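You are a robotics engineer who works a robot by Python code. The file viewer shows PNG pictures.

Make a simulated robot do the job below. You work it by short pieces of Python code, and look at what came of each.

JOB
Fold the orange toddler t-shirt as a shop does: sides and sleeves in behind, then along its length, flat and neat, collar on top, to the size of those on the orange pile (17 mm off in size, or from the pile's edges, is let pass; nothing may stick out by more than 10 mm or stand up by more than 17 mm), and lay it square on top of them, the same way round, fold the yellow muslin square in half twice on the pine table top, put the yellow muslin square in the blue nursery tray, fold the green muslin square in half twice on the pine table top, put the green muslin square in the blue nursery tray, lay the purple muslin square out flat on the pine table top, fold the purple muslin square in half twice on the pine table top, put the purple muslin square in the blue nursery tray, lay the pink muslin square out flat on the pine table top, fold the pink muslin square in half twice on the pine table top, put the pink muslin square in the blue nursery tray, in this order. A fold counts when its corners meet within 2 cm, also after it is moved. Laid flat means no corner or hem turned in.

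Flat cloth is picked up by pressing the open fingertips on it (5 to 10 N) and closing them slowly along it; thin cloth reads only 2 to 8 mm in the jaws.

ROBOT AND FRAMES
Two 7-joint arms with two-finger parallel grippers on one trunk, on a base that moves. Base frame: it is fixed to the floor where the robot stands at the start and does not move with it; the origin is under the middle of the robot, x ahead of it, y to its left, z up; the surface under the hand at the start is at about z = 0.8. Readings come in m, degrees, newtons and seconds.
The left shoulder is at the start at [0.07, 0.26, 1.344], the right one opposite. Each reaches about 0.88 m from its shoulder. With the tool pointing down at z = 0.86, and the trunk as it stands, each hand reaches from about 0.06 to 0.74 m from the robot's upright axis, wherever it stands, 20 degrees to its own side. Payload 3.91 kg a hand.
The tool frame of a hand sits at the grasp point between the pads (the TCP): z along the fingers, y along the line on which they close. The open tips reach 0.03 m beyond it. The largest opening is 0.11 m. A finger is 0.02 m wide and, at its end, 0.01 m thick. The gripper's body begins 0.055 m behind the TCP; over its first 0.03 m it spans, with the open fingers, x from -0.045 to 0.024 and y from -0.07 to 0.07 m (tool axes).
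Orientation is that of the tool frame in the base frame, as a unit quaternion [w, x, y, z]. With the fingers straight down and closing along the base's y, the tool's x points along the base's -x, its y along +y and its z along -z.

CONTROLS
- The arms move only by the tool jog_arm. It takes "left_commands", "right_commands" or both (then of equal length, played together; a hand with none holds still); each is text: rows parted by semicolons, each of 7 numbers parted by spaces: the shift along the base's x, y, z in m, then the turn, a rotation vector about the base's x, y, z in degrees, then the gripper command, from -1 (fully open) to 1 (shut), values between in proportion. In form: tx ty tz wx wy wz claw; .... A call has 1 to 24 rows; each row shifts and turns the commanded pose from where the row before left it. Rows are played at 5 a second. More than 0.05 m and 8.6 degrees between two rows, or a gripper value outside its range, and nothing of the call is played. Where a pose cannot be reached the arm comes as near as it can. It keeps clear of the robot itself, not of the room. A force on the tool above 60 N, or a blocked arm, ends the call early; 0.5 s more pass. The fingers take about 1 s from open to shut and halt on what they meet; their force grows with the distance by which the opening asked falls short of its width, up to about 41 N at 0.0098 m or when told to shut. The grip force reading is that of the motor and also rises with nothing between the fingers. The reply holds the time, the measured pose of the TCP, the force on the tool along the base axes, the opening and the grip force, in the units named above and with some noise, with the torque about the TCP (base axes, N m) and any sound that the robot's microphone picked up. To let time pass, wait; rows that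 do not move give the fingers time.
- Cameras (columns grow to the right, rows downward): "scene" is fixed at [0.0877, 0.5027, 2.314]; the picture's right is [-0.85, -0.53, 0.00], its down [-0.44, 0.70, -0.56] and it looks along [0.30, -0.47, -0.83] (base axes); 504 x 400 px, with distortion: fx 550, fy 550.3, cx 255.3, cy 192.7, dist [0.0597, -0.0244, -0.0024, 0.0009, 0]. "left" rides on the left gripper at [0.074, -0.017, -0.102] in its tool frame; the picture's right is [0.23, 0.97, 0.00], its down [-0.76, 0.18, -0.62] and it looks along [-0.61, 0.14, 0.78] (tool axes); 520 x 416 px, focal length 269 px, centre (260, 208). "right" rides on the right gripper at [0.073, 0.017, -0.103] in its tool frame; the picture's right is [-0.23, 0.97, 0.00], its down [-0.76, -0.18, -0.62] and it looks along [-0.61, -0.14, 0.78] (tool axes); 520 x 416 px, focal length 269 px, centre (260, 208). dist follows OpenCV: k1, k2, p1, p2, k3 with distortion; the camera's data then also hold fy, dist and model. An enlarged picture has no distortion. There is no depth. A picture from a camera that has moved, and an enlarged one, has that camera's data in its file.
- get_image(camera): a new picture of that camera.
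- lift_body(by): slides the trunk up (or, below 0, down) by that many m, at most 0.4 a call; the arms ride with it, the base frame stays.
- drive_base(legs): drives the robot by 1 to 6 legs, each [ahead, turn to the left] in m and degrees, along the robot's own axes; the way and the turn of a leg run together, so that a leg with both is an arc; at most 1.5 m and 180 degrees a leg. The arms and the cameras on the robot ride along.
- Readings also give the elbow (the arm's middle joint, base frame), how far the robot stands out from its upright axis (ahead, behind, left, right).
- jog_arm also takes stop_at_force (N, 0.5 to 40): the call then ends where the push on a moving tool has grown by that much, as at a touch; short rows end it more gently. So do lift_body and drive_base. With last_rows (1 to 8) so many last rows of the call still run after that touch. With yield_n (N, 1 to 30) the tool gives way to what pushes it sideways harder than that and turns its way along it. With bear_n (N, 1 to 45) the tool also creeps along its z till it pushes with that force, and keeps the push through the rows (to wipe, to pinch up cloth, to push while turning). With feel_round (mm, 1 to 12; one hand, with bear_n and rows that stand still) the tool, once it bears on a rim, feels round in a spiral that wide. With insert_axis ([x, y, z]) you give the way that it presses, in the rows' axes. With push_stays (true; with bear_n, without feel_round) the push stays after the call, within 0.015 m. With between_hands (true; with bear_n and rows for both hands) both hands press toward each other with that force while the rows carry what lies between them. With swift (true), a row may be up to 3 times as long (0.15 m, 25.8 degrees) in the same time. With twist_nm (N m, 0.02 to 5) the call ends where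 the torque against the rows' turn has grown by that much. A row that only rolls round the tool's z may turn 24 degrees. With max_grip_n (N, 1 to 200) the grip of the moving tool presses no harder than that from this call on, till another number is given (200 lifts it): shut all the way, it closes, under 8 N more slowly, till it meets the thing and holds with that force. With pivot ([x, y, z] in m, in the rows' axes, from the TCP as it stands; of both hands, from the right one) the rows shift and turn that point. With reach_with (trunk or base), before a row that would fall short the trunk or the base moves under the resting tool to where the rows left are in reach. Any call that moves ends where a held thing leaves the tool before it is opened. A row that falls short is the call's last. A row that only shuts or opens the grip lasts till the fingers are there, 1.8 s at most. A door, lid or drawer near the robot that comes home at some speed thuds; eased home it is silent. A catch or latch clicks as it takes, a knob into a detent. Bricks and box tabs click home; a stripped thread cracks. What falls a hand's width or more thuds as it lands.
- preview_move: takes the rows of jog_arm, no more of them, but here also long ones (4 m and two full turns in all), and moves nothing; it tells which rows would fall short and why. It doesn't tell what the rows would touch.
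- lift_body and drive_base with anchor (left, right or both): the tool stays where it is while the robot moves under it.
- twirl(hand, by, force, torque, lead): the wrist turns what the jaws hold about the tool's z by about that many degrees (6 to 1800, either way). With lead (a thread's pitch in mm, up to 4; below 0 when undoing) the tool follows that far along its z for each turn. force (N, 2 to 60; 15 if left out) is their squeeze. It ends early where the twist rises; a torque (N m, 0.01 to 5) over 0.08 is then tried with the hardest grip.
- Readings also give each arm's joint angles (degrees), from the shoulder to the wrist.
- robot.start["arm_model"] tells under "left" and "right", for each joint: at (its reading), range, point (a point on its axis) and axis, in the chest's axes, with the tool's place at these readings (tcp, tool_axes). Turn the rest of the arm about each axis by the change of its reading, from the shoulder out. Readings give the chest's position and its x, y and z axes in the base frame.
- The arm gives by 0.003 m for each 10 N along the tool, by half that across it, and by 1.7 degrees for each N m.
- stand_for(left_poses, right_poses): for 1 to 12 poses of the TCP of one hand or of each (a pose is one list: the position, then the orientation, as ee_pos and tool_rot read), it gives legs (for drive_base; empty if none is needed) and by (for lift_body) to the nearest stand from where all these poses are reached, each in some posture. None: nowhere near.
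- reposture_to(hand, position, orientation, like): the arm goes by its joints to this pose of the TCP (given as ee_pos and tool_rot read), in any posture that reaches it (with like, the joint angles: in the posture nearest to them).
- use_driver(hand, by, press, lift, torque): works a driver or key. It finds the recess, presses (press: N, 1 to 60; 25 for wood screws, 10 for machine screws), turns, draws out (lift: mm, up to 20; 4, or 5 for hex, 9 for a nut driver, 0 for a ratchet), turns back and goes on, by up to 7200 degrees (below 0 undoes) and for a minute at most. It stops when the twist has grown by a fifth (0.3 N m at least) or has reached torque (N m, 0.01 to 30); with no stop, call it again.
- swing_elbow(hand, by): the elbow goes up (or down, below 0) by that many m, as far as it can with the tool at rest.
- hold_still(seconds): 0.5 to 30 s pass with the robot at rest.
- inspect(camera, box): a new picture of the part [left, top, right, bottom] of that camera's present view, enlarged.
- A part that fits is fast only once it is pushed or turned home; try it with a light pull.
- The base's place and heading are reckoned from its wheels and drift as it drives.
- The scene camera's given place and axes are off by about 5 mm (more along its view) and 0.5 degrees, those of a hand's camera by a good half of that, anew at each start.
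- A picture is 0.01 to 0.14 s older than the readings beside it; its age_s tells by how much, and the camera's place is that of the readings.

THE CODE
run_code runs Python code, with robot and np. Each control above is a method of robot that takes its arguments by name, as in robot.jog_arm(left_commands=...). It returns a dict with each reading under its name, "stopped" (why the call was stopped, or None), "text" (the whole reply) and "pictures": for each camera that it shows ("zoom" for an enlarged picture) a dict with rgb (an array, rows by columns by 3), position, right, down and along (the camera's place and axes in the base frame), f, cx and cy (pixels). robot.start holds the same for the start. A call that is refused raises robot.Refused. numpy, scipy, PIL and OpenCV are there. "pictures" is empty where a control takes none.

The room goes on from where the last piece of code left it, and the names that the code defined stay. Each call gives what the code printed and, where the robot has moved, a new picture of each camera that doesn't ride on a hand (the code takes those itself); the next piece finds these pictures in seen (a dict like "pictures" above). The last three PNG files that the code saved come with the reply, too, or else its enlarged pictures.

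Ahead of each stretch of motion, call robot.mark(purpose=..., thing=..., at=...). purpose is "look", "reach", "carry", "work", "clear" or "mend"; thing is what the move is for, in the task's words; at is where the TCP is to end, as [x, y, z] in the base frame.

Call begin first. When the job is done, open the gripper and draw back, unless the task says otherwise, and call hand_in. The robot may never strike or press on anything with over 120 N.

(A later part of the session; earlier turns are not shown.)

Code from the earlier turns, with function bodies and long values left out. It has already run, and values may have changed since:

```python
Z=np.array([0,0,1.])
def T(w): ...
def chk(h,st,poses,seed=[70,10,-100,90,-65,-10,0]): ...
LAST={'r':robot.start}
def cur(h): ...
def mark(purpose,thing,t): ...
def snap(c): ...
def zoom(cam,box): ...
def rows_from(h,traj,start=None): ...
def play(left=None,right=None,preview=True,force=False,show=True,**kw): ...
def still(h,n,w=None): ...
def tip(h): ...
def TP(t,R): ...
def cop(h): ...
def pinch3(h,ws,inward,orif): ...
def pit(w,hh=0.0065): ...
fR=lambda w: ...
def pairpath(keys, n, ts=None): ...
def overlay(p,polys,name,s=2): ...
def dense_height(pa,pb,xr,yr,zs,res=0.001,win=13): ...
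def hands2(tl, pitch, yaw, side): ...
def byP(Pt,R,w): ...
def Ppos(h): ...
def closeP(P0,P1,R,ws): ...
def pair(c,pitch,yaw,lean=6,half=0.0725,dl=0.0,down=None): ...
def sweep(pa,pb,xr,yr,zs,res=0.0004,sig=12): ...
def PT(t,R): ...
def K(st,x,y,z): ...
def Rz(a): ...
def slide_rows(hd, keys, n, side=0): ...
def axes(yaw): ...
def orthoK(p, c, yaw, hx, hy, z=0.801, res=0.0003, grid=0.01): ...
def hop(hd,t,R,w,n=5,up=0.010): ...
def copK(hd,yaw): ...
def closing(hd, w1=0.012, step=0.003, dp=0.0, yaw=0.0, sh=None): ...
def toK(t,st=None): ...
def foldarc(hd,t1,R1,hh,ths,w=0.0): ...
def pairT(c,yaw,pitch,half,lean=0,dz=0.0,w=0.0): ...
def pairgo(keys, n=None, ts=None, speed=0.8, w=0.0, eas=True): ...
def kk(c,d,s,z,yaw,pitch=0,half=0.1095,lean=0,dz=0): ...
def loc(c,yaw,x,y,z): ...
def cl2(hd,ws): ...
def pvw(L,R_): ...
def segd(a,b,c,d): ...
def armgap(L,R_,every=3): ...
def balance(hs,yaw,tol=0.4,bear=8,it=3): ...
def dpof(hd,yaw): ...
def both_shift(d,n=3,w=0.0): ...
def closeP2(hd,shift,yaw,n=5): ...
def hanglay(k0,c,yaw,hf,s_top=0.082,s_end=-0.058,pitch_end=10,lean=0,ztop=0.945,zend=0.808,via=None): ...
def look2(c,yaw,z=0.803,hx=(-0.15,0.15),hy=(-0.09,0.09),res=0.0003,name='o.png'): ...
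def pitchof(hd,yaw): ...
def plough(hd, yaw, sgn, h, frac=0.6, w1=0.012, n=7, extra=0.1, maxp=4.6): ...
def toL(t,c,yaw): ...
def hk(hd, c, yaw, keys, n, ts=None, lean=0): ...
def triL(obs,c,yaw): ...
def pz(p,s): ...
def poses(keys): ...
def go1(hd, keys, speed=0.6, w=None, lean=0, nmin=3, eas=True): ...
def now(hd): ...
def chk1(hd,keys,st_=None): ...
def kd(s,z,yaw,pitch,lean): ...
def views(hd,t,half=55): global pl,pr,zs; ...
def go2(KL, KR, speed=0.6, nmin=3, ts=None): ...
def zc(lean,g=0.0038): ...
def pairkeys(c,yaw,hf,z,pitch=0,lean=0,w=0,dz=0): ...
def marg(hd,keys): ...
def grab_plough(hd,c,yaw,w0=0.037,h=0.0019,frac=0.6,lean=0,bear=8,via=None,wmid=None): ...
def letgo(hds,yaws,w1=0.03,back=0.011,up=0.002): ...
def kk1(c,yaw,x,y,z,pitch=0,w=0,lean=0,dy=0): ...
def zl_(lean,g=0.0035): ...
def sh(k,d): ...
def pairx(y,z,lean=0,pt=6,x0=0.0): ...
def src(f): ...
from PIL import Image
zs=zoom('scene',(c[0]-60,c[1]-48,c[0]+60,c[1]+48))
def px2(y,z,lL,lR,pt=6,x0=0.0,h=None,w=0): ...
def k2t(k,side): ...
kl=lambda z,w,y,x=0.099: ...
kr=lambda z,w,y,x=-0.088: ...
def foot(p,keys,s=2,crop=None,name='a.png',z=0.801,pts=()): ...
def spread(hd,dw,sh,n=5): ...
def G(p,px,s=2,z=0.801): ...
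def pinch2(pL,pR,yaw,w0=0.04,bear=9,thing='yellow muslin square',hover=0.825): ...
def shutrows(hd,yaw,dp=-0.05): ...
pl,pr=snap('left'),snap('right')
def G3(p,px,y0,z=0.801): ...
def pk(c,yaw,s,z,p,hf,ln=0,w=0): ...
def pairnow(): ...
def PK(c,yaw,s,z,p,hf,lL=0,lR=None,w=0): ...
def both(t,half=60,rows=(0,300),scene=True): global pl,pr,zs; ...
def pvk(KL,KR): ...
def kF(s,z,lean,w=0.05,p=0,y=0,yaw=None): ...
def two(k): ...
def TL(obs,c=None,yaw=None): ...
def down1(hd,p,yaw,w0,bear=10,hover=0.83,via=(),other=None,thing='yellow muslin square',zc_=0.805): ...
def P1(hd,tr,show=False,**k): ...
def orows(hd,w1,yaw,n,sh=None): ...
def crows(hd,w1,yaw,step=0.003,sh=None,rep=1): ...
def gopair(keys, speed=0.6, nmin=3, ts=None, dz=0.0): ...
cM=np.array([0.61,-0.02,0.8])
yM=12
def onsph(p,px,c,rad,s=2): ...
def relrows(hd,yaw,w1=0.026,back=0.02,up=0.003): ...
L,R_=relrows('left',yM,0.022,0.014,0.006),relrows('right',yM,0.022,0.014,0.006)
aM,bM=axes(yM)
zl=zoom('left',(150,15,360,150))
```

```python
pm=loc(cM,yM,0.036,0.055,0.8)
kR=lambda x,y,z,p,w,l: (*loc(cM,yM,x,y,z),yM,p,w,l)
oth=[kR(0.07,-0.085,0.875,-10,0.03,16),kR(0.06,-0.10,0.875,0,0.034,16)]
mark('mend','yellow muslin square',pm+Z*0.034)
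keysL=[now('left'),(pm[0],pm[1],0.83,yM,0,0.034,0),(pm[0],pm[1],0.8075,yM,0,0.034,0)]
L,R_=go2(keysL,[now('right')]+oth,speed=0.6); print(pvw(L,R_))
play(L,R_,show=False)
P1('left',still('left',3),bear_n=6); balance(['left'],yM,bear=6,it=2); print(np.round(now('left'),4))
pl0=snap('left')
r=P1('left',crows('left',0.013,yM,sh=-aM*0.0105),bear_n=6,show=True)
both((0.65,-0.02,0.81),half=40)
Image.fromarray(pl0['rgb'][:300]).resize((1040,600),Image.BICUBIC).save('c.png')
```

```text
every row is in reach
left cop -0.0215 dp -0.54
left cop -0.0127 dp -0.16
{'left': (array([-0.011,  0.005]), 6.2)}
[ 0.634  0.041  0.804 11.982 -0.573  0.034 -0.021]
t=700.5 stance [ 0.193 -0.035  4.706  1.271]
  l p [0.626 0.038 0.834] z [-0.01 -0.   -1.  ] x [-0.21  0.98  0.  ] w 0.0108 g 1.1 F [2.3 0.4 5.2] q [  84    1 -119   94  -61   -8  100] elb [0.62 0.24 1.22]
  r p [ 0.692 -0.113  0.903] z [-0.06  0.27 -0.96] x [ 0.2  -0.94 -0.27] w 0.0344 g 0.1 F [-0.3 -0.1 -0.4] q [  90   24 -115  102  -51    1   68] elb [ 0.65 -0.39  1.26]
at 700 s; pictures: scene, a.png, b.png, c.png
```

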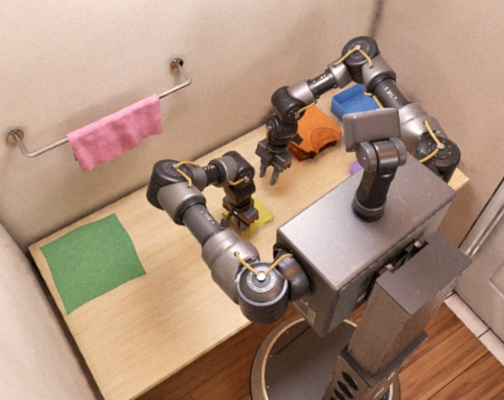

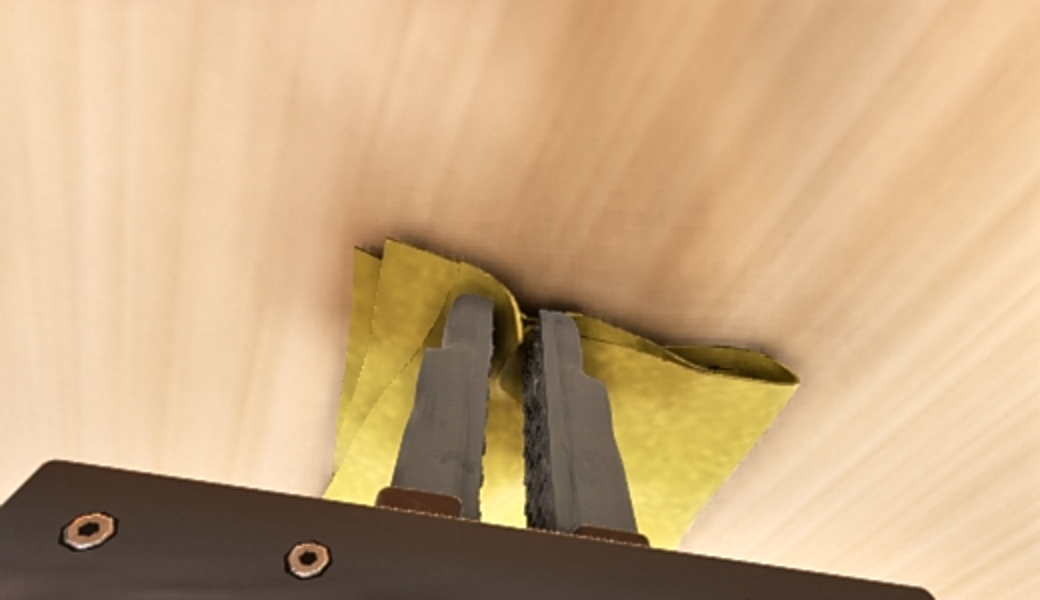

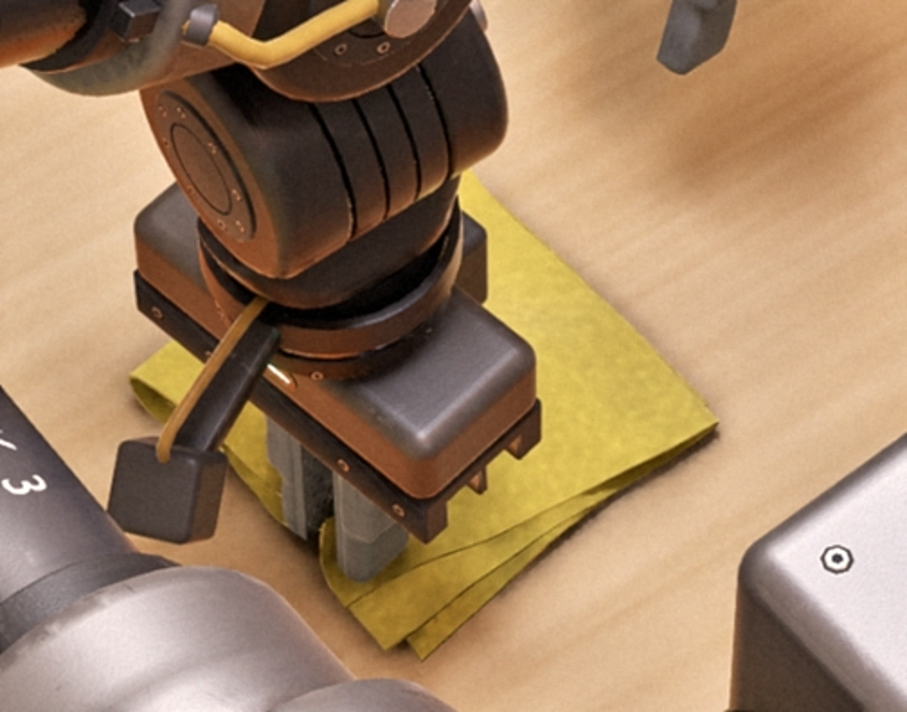

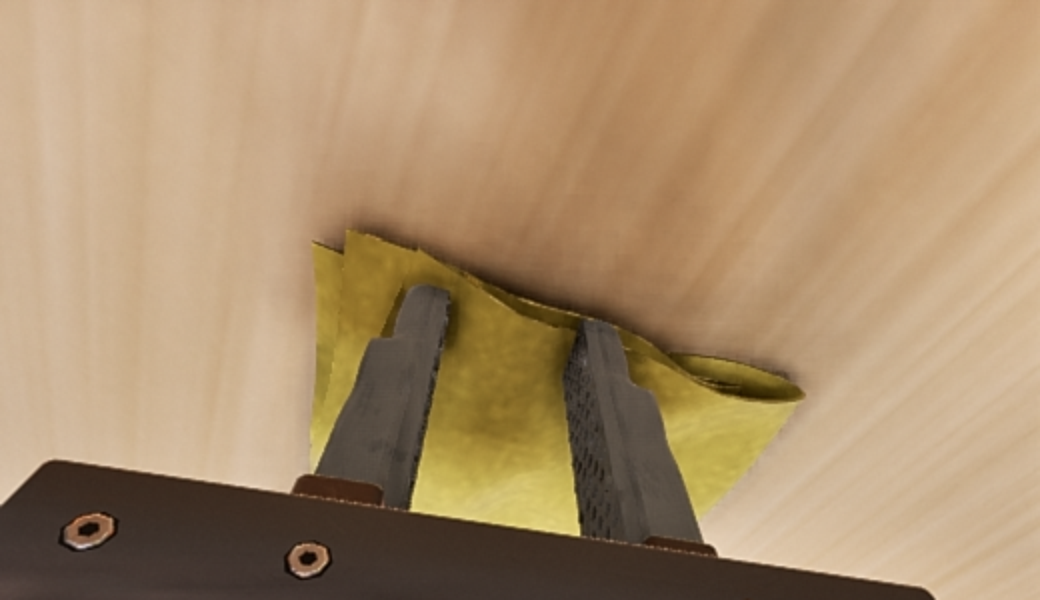

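```python
for n,p,px,z in (('outer loop',pl,(800,382),0.805),('inner loop',pl,(727,369),0.805),('outer loop0',pl0,(806,397),0.805),('inner loop0',pl0,(740,388),0.805),('L4',pl,(460,262),0.805),('L3',pl,(386,238),0.804),('L2',pl,(355,246),0.802)):
    print(n,toL(G(p,px,2,z),cM,yM)*1000)
zl=zoom('left',(225,125,315,197)); Image.fromarray(zl['rgb']).resize((1040,832),Image.BICUBIC).save('a.png')
zl2=zoom('left',(300,140,410,228)); Image.fromarray(zl2['rgb']).resize((1040,832),Image.BICUBIC).save('b.png')
```

```text
outer loop [111.1  61.6 805. ]
inner loop [ 88.8  60.7 805. ]
outer loop0 [125.1  57.6 805. ]
inner loop0 [104.8  56.1 805. ]
L4 [ 10.3  74.1 805. ]
L3 [ -8.1  75.5 804. ]
L2 [-15.9  70.8 802. ]
at 700 s; pictures: a.png, b.png
```

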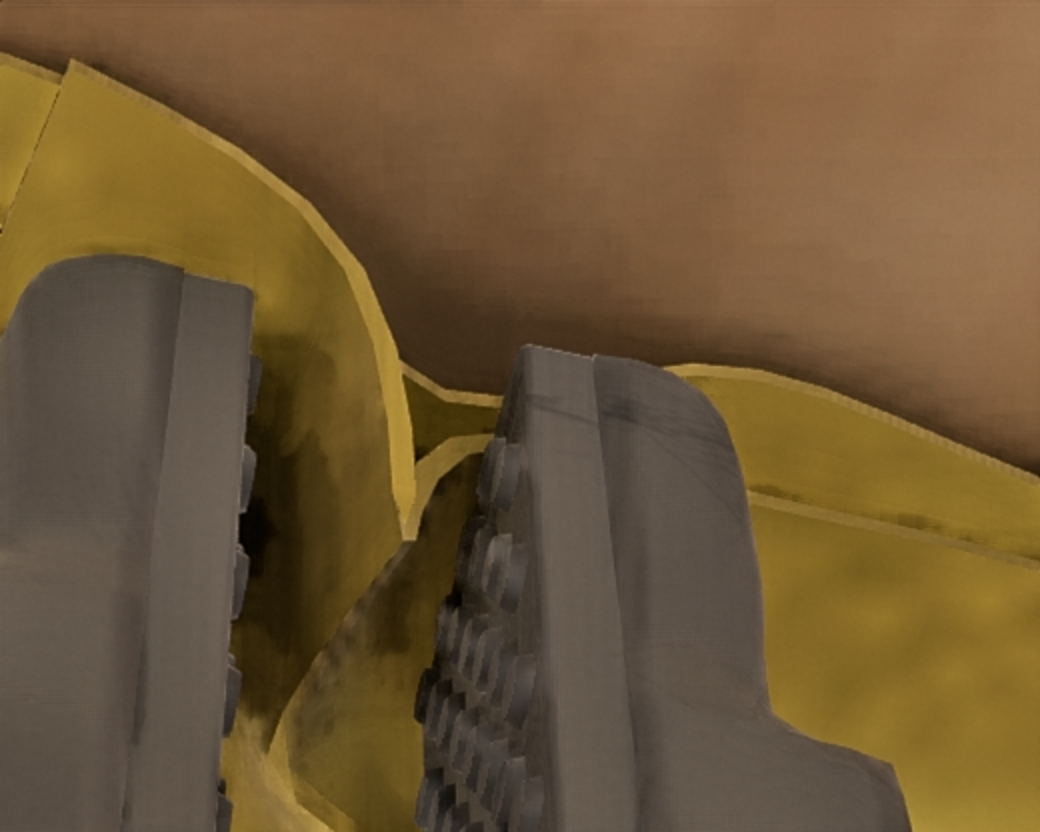

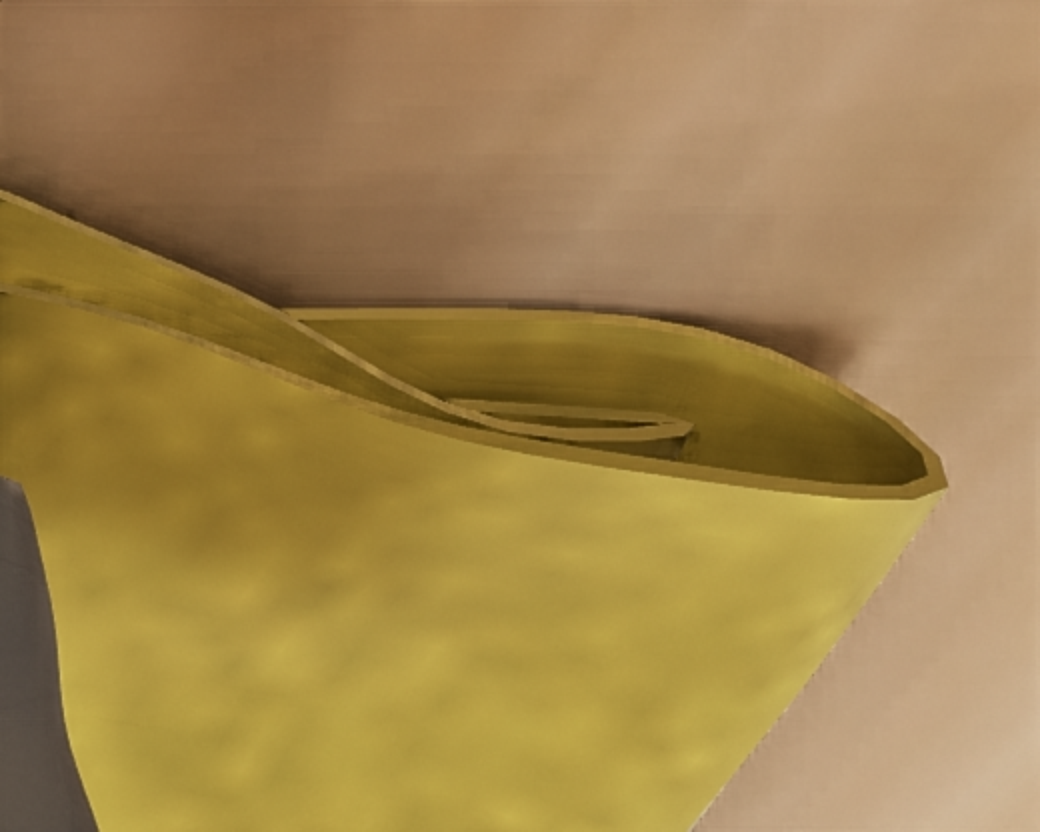

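```python
tr=orows('left',0.035,yM,7,sh=-aM*0.012)
r=P1('left',tr,bear_n=5,show=True)
pl0=snap('left')
p,R=cur('left'); r=P1('left',[(p+Z*dz,R,0.035) for dz in (0.005,0.015,0.028,0.036)])
both((0.64,-0.01,0.81),half=40)
Image.fromarray(pl0['rgb'][:300]).resize((1040,600),Image.BICUBIC).save('c.png')
```

```text
t=702.2 stance [ 0.193 -0.035  4.706  1.271]
  l p [0.614 0.036 0.834] z [-0. -0. -1.] x [-0.21  0.98 -0.  ] w 0.0352 g 0.1 F [ 2.5 -0.1  5.1] q [  84    1 -119   97  -62   -9  103] elb [0.62 0.24 1.21]
  r p [ 0.692 -0.113  0.903] z [-0.06  0.27 -0.96] x [ 0.2  -0.94 -0.27] w 0.0344 g 0.0 F [-0.4  0.  -0.3] q [  90   24 -115  102  -51    1   68] elb [ 0.65 -0.39  1.26]
at 704 s; pictures: scene, a.png, b.png, c.png
```

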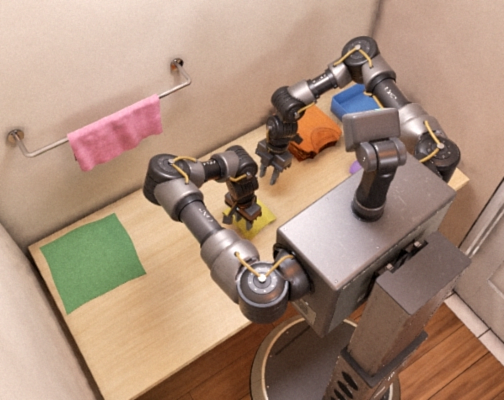

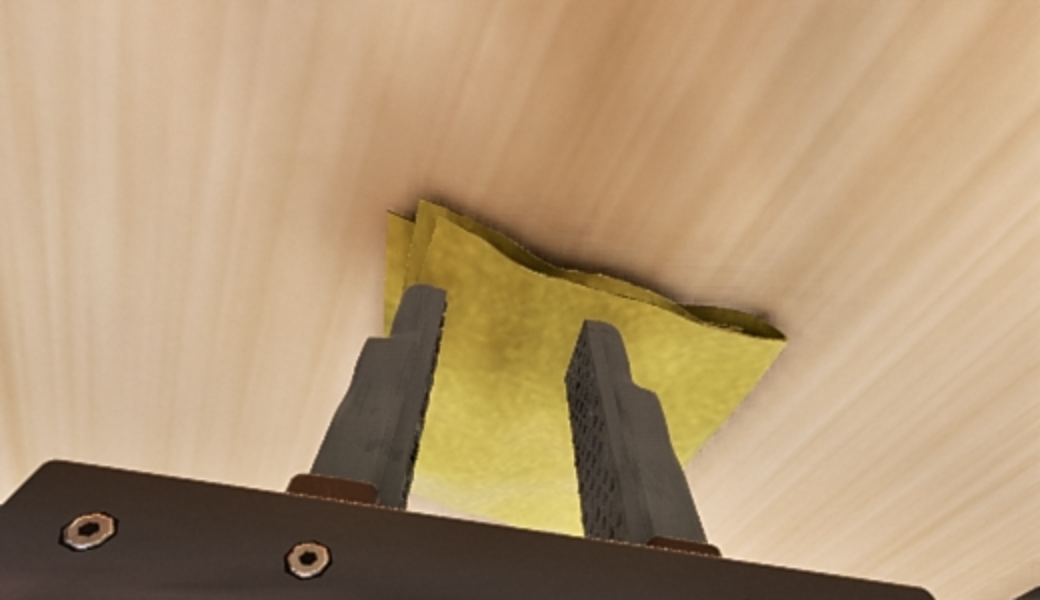

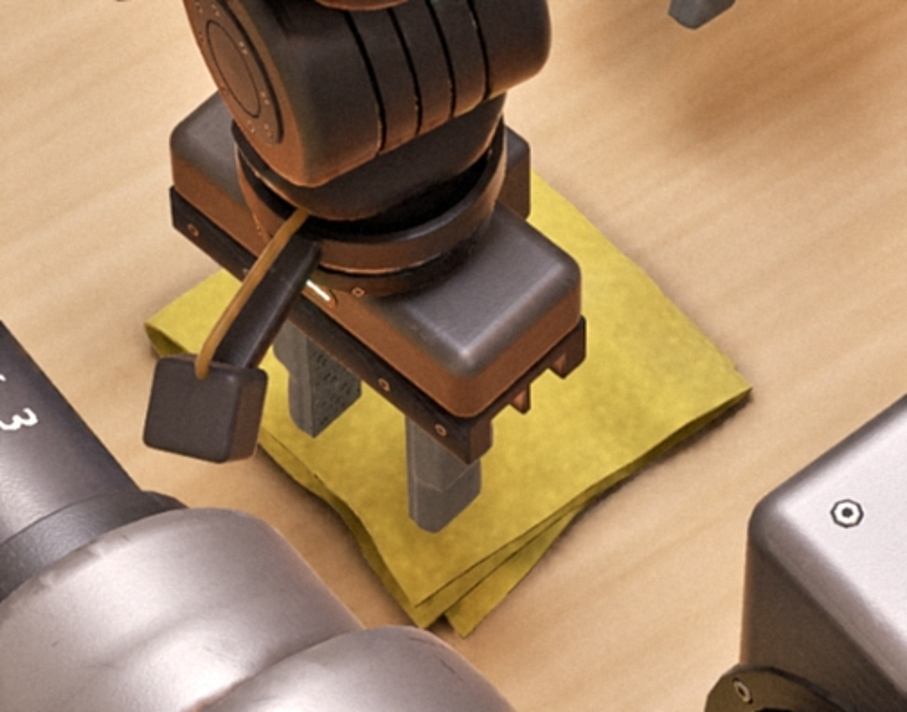

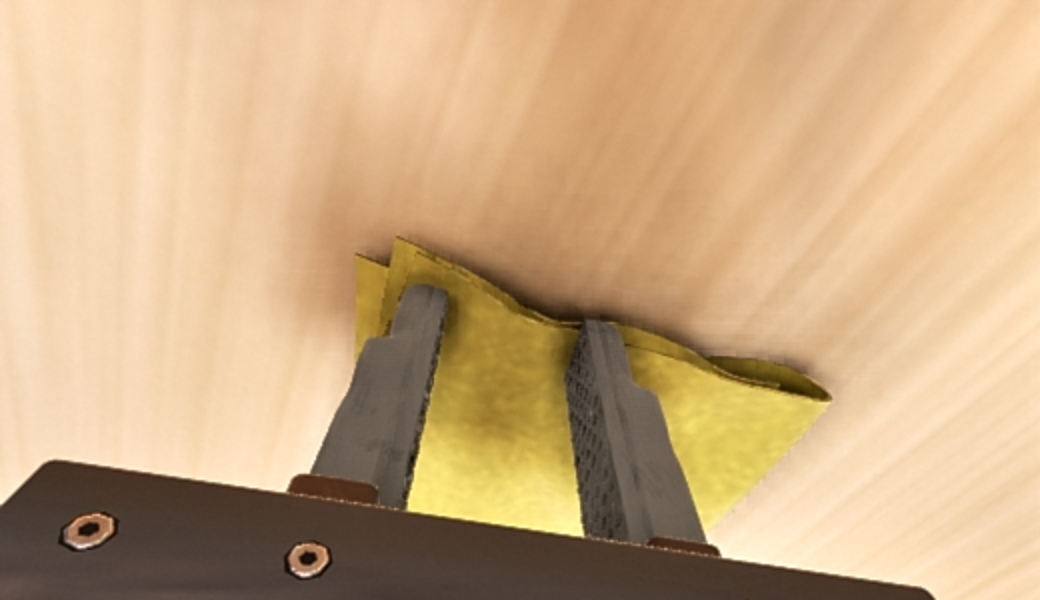

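```python
for n,p,px,z in (('L4',pl,(438,216),0.806),('L3',pl,(421,199),0.804),('L2',pl,(387,210),0.802),('outer loop',pl,(788,339),0.806),('inner loop',pl,(743,328),0.806),('L4p',pl0,(416,252),0.804),('L3p',pl0,(397,236),0.804),('L2p',pl0,(357,253),0.802)):
    print(n,toL(G(p,px,2,z),cM,yM)*1000)
pr=snap('right'); Image.fromarray(pr['rgb'][:300]).resize((1040,600),Image.BICUBIC).save('c.png')
zl=zoom('left',(175,85,265,157)); Image.fromarray(zl['rgb']).resize((1040,832),Image.BICUBIC).save('a.png')
```

```text
L4 [-11.9  73.2 806. ]
L3 [-17.6  76.3 804. ]
L2 [-27.4  70.  802. ]
outer loop [110.4  60.1 806. ]
inner loop [ 93.5  60.4 806. ]
L4p [-12.9  73.9 804. ]
L3p [-17.8  76.8 804. ]
L2p [-27.5  69.3 802. ]
at 704 s; pictures: c.png, a.png
```

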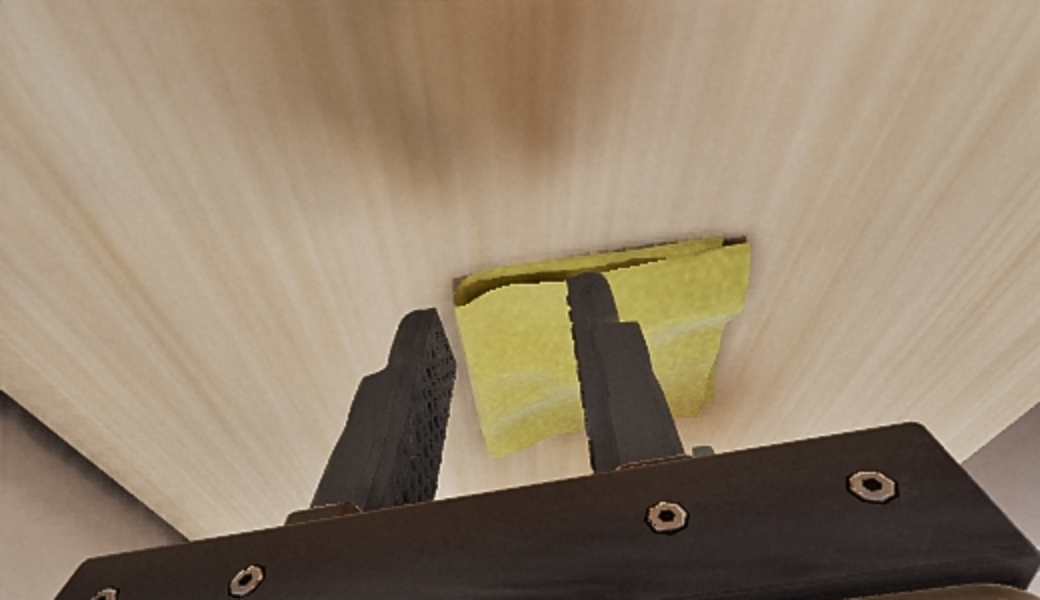

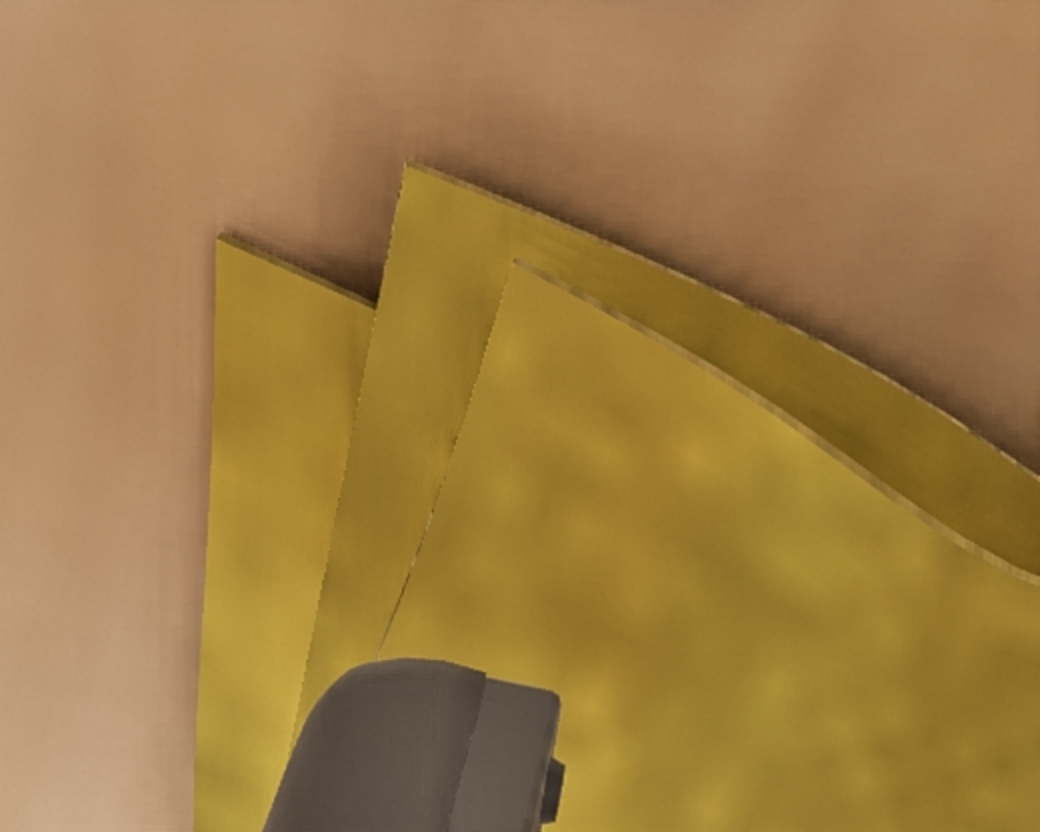

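```python
print('apex',TL([(pl,(788,339),2),(pr,(497,458),2)],cM,yM),TL([(pl,(788,339),2),(zs,(145,323),1.8)],cM,yM))
print('L2',TL([(pl,(387,210),2),(zs,(464,637),1.8)],cM,yM),'L4',TL([(pl,(438,216),2),(zs,(415,608),1.8)],cM,yM))
zr=zoom('right',(215,105,390,245)); Image.fromarray(zr['rgb']).resize((1040,832),Image.BICUBIC).save('a.png')
zl=zoom('left',(255,110,405,200)); Image.fromarray(zl['rgb']).resize((1300,int(1300*zl['rgb'].shape[0]/zl['rgb'].shape[1])),Image.BICUBIC).save('b.png')
```

```text
apex (array([104.9,  63.3, 813.2]), [0.0006, 0.0006]) (array([ 98.9,  65. , 823.2]), [0.0024, 0.0024])
L2 (array([-28.6,  65.3, 797. ]), [0.0027, 0.0027]) L4 (array([-12.7,  68.3, 798.8]), [0.0022, 0.0022])
at 704 s; pictures: a.png, b.png
```

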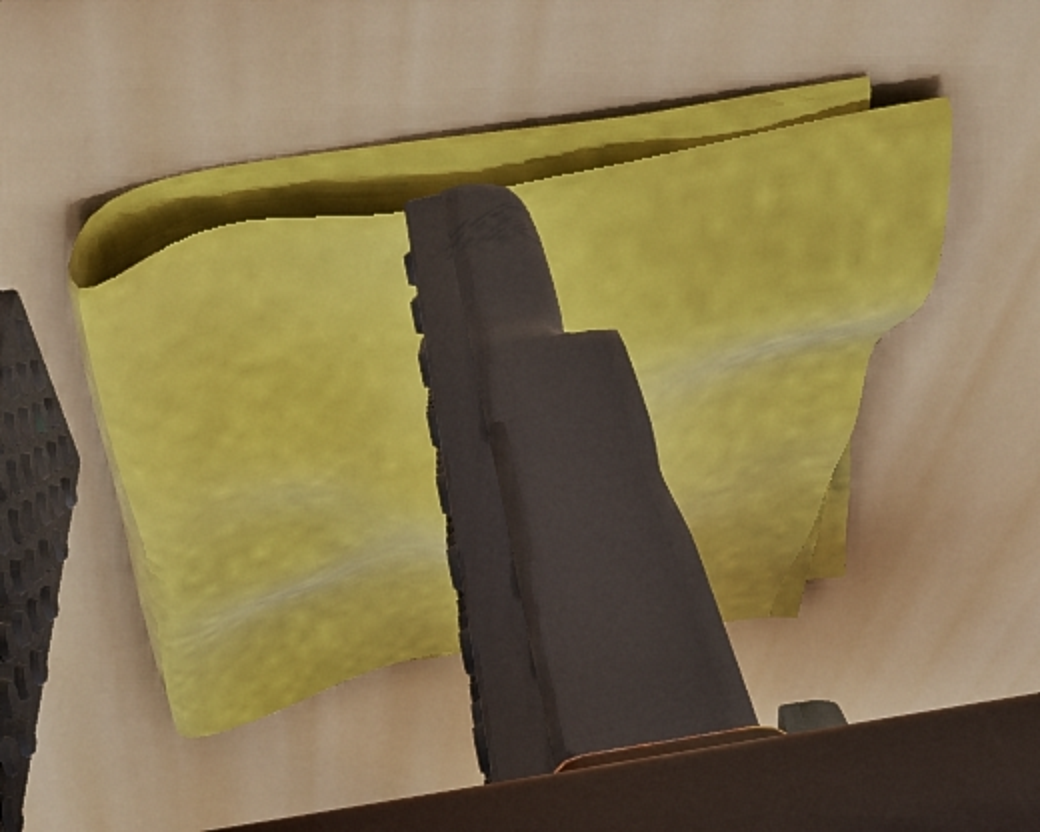

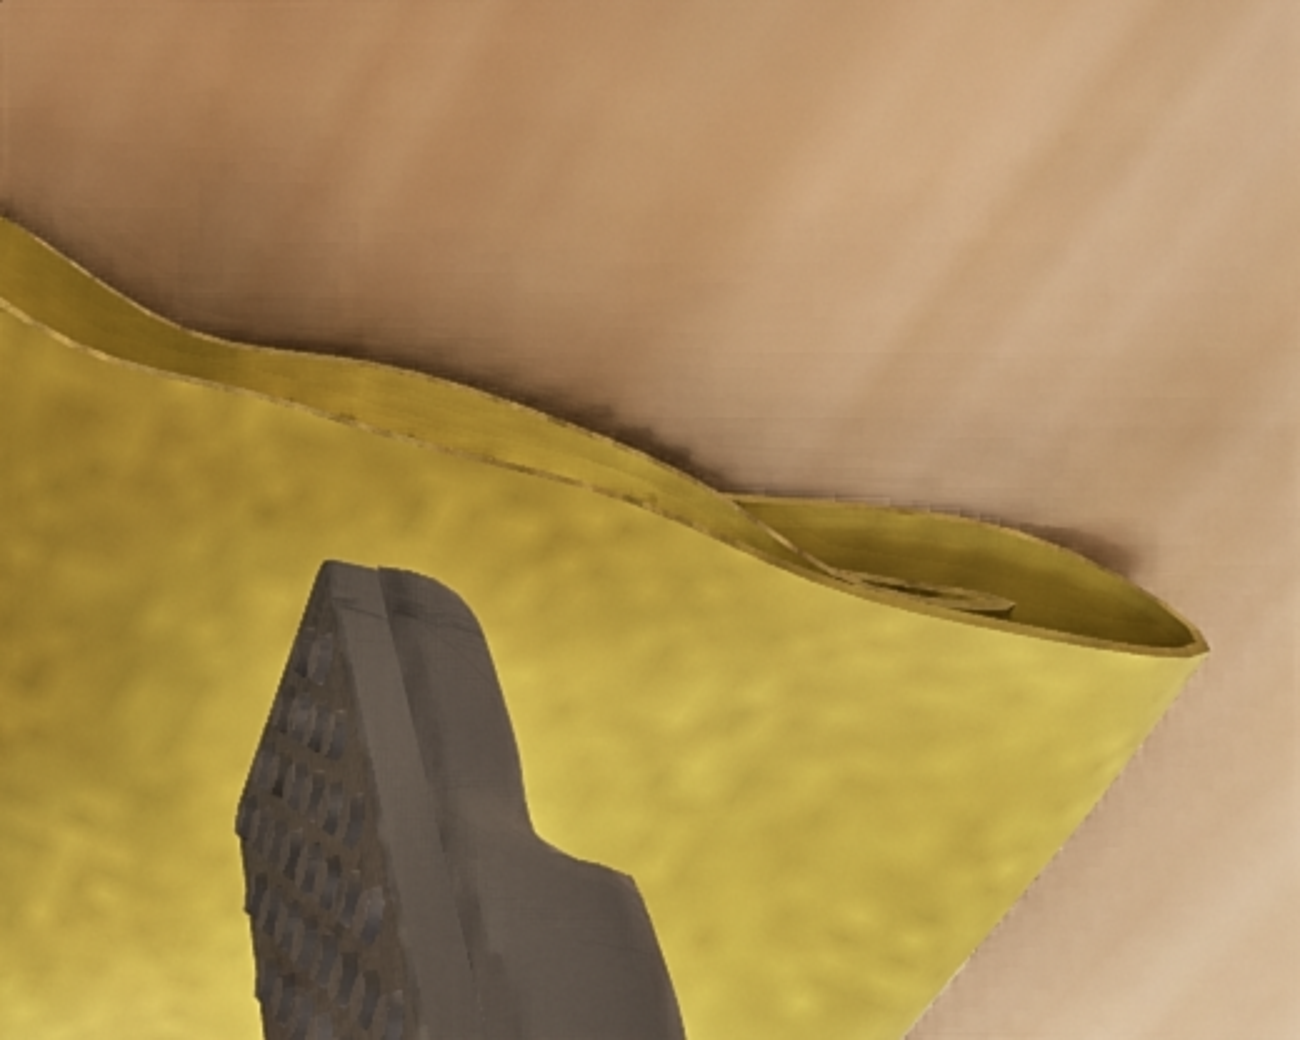

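```python
path=[(0.69,0.0,0.96,8,-10,0,0),(0.6,-0.25,0.99,4,-15,0,0),(0.55,-0.5,0.99,2,-20,0,-5),(0.58,-0.593,0.94,2,-25,0,-6),(0.66,-0.593,0.895,2,-25,0,-6),(0.73,-0.593,0.86,2,-22,0,-6),(0.77,-0.593,0.83,2,-18,0,-6),(0.785,-0.593,0.815,2,-12,0,-6)]
chk1('right',path)
print(robot.preview_move(right_commands=';'.join(rows_from('right',[k2t(k,1) for k in path])))['text'])
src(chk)
```

```text
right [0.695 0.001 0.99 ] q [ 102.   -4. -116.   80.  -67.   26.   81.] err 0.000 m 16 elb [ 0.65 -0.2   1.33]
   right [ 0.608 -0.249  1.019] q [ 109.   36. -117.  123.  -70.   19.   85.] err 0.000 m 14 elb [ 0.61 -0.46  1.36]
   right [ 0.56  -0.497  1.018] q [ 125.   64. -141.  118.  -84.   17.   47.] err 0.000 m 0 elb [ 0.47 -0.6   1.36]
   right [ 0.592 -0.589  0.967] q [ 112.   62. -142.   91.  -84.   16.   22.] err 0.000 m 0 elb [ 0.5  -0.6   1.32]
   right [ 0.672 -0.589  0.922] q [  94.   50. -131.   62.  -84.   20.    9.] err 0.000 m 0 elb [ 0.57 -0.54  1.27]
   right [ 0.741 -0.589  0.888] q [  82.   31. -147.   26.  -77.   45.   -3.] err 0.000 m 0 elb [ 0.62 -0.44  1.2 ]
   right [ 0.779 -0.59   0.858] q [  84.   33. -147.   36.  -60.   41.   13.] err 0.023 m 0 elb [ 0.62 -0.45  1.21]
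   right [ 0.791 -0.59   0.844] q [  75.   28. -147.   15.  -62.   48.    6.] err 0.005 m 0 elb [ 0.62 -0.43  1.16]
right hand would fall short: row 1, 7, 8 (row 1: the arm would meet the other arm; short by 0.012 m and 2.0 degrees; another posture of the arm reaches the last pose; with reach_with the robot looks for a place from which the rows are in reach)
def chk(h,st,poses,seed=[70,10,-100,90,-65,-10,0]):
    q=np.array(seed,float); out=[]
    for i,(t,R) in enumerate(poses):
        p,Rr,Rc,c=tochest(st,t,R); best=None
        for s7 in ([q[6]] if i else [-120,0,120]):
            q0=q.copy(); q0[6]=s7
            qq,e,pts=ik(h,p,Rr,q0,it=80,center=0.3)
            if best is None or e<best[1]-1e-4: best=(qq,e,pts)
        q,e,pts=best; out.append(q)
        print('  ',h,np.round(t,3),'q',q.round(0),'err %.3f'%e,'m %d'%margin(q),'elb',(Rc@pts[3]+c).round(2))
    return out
at 704 s; pictures: scene
```

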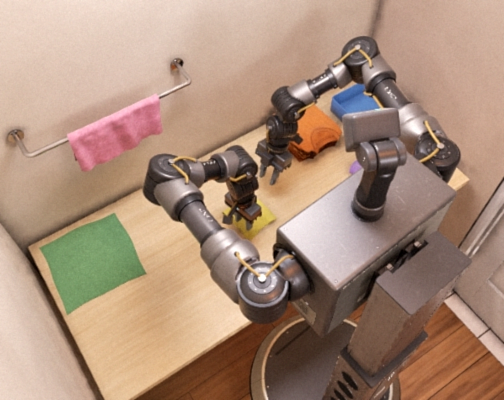

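```python
path=[(0.69,0.0,0.96,8,-10,0,0),(0.70,-0.15,1.01,50,-10,0,0),(0.74,-0.35,1.03,110,-15,0,0),(0.80,-0.52,1.02,160,-22,0,0),(0.855,-0.6,0.97,180,-30,0,0),(0.86,-0.6,0.925,180,-32,0,0),(0.82,-0.6,0.895,180,-32,0,0),(0.78,-0.6,0.865,180,-28,0,0),(0.745,-0.6,0.837,180,-18,0,0),(0.715,-0.6,0.814,180,-7,0,0)]
chk1('right',path)
lp=[(*loc(cM,yM,0.04,0.2,0.9),yM,0,0.035,10)]*len(path)
print(robot.preview_move(left_commands=';'.join(rows_from('left',[k2t(k,0) for k in lp])),right_commands=';'.join(rows_from('right',[k2t(k,1) for k in path])))['text'])
```

```text
right [0.695 0.001 0.99 ] q [ 102.   -4. -116.   80.  -67.   26.   81.] err 0.000 m 16 elb [ 0.65 -0.2   1.33]
   right [ 0.703 -0.146  1.04 ] q [ 112.   12. -121.  100.  -69.   24.   38.] err 0.000 m 14 elb [ 0.64 -0.31  1.4 ]
   right [ 0.737 -0.343  1.059] q [ 118.   35. -127.  108.  -76.    6.  -38.] err 0.000 m 7 elb [ 0.59 -0.46  1.41]
   right [ 0.789 -0.516  1.048] q [ 107.   64. -109.   96.  -73.  -11. -125.] err 0.000 m 11 elb [ 0.5  -0.6   1.31]
   right [ 0.84  -0.6    0.996] q [  97.   68. -111.   76.  -47.   -1. -166.] err 0.000 m 5 elb [ 0.48 -0.61  1.28]
   right [ 0.844 -0.6    0.95 ] q [  91.   67. -113.   74.  -37.   -2. -166.] err 0.000 m 6 elb [ 0.48 -0.61  1.26]
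   right [ 0.804 -0.6    0.92 ] q [  83.   73. -108.   82.  -34.   -6. -167.] err 0.000 m 4 elb [ 0.45 -0.63  1.24]
   right [ 0.766 -0.6    0.891] q [  77.   75. -104.   85.  -36.   -8. -167.] err 0.000 m 4 elb [ 0.44 -0.63  1.23]
   right [ 0.736 -0.6    0.866] q [  77.   72. -106.   82.  -44.   -5. -166.] err 0.000 m 6 elb [ 0.45 -0.63  1.23]
   right [ 0.711 -0.6    0.844] q [  79.   68. -112.   76.  -52.    1. -165.] err 0.000 m 7 elb [ 0.48 -0.61  1.23]
every row is in reach
at 704 s; pictures: scene
```

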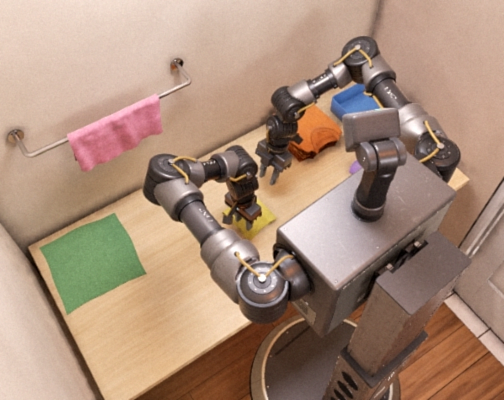

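```python
yP=8; aP,bP=axes(yP)
pc=loc(cM,yM,0.0875,0.005,0.8)
keysR=[now('right'),(*loc(cM,yM,0.085,-0.02,0.865),yP+2,-4,0.036,4),(pc[0],pc[1],0.835,yP,-5.2,0.036,0),(pc[0],pc[1],0.822,yP,-5.2,0.036,0)]
kl_=(*loc(cM,yM,0.055,0.185,0.865),yM,0,0.05,16)
keysL=[now('left'),(*loc(cM,yM,0.045,0.165,0.862),yM,0,0.05,14),kl_,kl_]
L,R_=go2(keysL,keysR,speed=0.7); print(len(L),pvw(L,R_))
mark('reach','yellow muslin square',R_[-1][0])
r=play(L,R_)
both((0.66,-0.01,0.81),half=40)
foot(pr,[(pc[0],pc[1],0.8,yP,0,0.036,0)],3,(130,60,460,290),'c.png');
```

```text
7 every row is in reach
t=705.4 stance [ 0.193 -0.035  4.701  1.27 ]
  l p [0.624 0.179 0.894] z [ 0.06 -0.27 -0.96] x [-0.19  0.94 -0.28] w 0.0505 g 0.0 F [ 0.8 -0.4 -0.3] q [  88   36 -116  115  -50  -10   81] elb [0.55 0.46 1.25]
  r p [0.697 0.003 0.852] z [-0.1  -0.01 -1.  ] x [ 0.14 -0.99 -0.  ] w 0.0344 g 0.2 F [-0.3  0.1 -0.3] q [  85   -6 -118   71  -64    9   76] elb [ 0.65 -0.19  1.22]
at 705 s; pictures: scene, a.png, b.png, c.png
```

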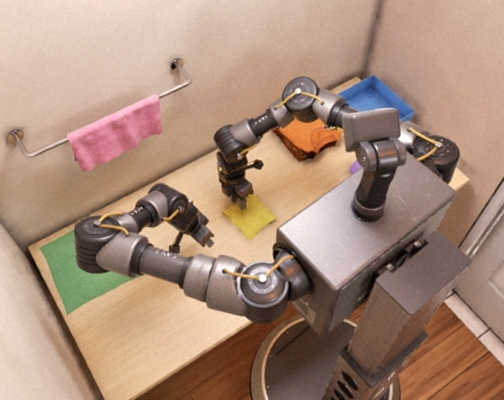

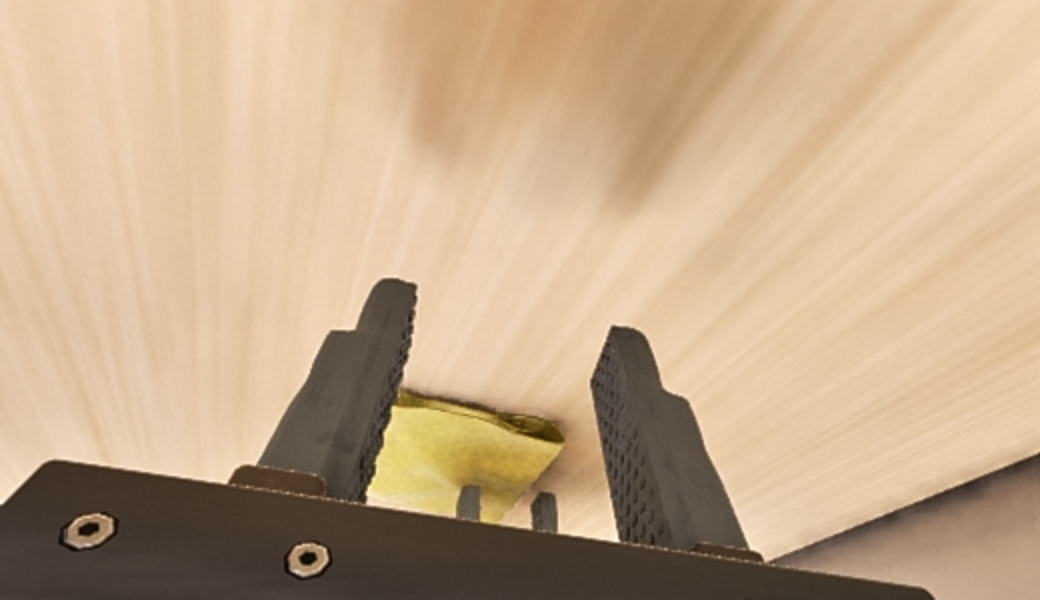

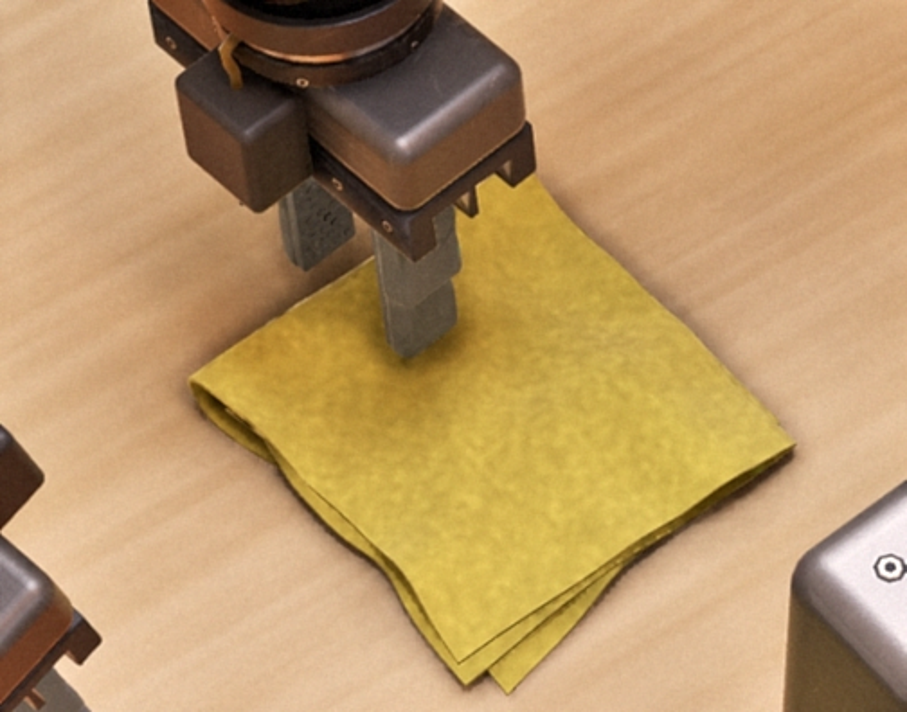

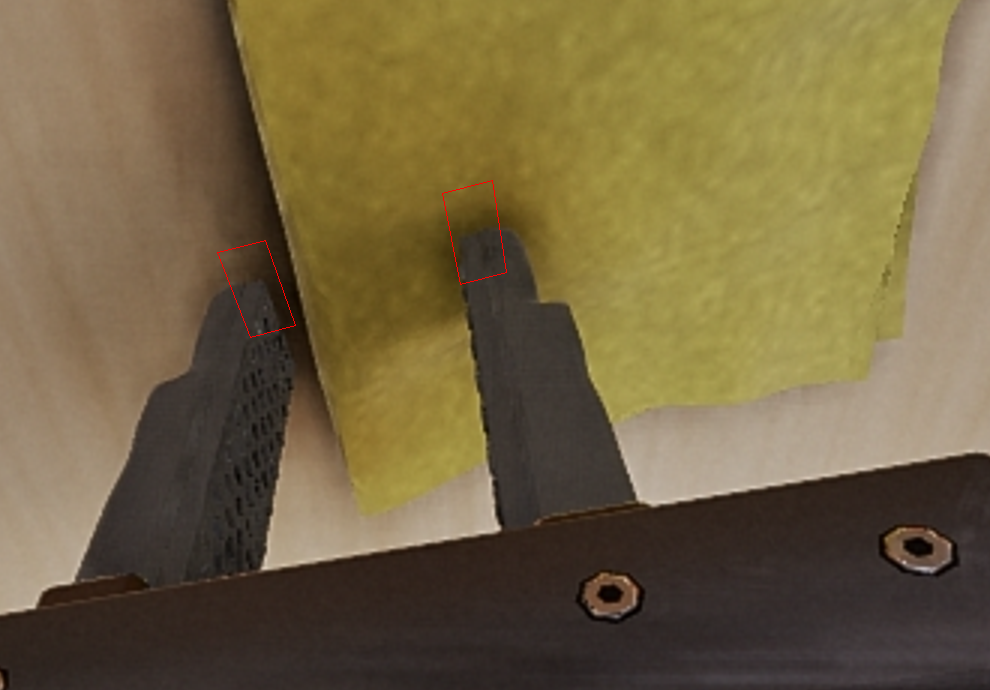

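```python
tr=go1('right',[now('right'),(pc[0],pc[1],0.8055,yP,-5.2,0.036,0)],speed=0.4)
mark('reach','yellow muslin square',tr[-1][0])
P1('right',tr); P1('right',still('right',3),bear_n=5)
print(np.round(now('right'),4),T(LAST['r']['right_ft_force']).round(1),copK('right',yP))
tr=plough('right',yP,-1,0.0035,frac=1.0,w1=0.02,n=5,extra=0.0,maxp=9)
r=P1('right',tr,bear_n=5,show=True); print(np.round(now('right'),4),copK('right',yP))
def two_zoom(boxl,boxr):
    global zl,zr
    zl=zoom('left',boxl); zr=zoom('right',boxr)
    Image.fromarray(zl['rgb']).resize((1040,int(1040*zl['rgb'].shape[0]/zl['rgb'].shape[1])),Image.BICUBIC).save('a.png')
    Image.fromarray(zr['rgb']).resize((1040,int(1040*zr['rgb'].shape[0]/zr['rgb'].shape[1])),Image.BICUBIC).save('c.png')
both((0.66,-0.01,0.81),half=40)
zl=zoom('left',(190,185,310,281)); Image.fromarray(zl['rgb']).resize((1040,832),Image.BICUBIC).save('a.png')
```

```text
[ 0.695  0.004  0.803  7.962 -4.724  0.036 -0.174] [ 1.3 -0.2  5.9] [0.041 0.006]
t=709.0 stance [ 0.193 -0.035  4.713  1.27 ]
  l p [0.624 0.18  0.893] z [ 0.06 -0.27 -0.96] x [-0.19  0.94 -0.28] w 0.0505 g 0.2 F [ 0.7 -0.4 -0.2] q [  88   36 -116  115  -50  -10   81] elb [0.55 0.46 1.25]
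  r p [0.693 0.003 0.833] z [-0.12 -0.02 -0.99] x [ 0.14 -0.99  0.  ] w 0.0207 g 3.0 F [3.8 1.  4.9] q [  84   -7 -120   68  -62   11   75] elb [ 0.64 -0.18  1.21]
[ 0.689  0.003  0.803  7.87  -6.695  0.02  -0.13 ] [0.016 0.003]
at 709 s; pictures: scene, c.png, b.png, a.png
```

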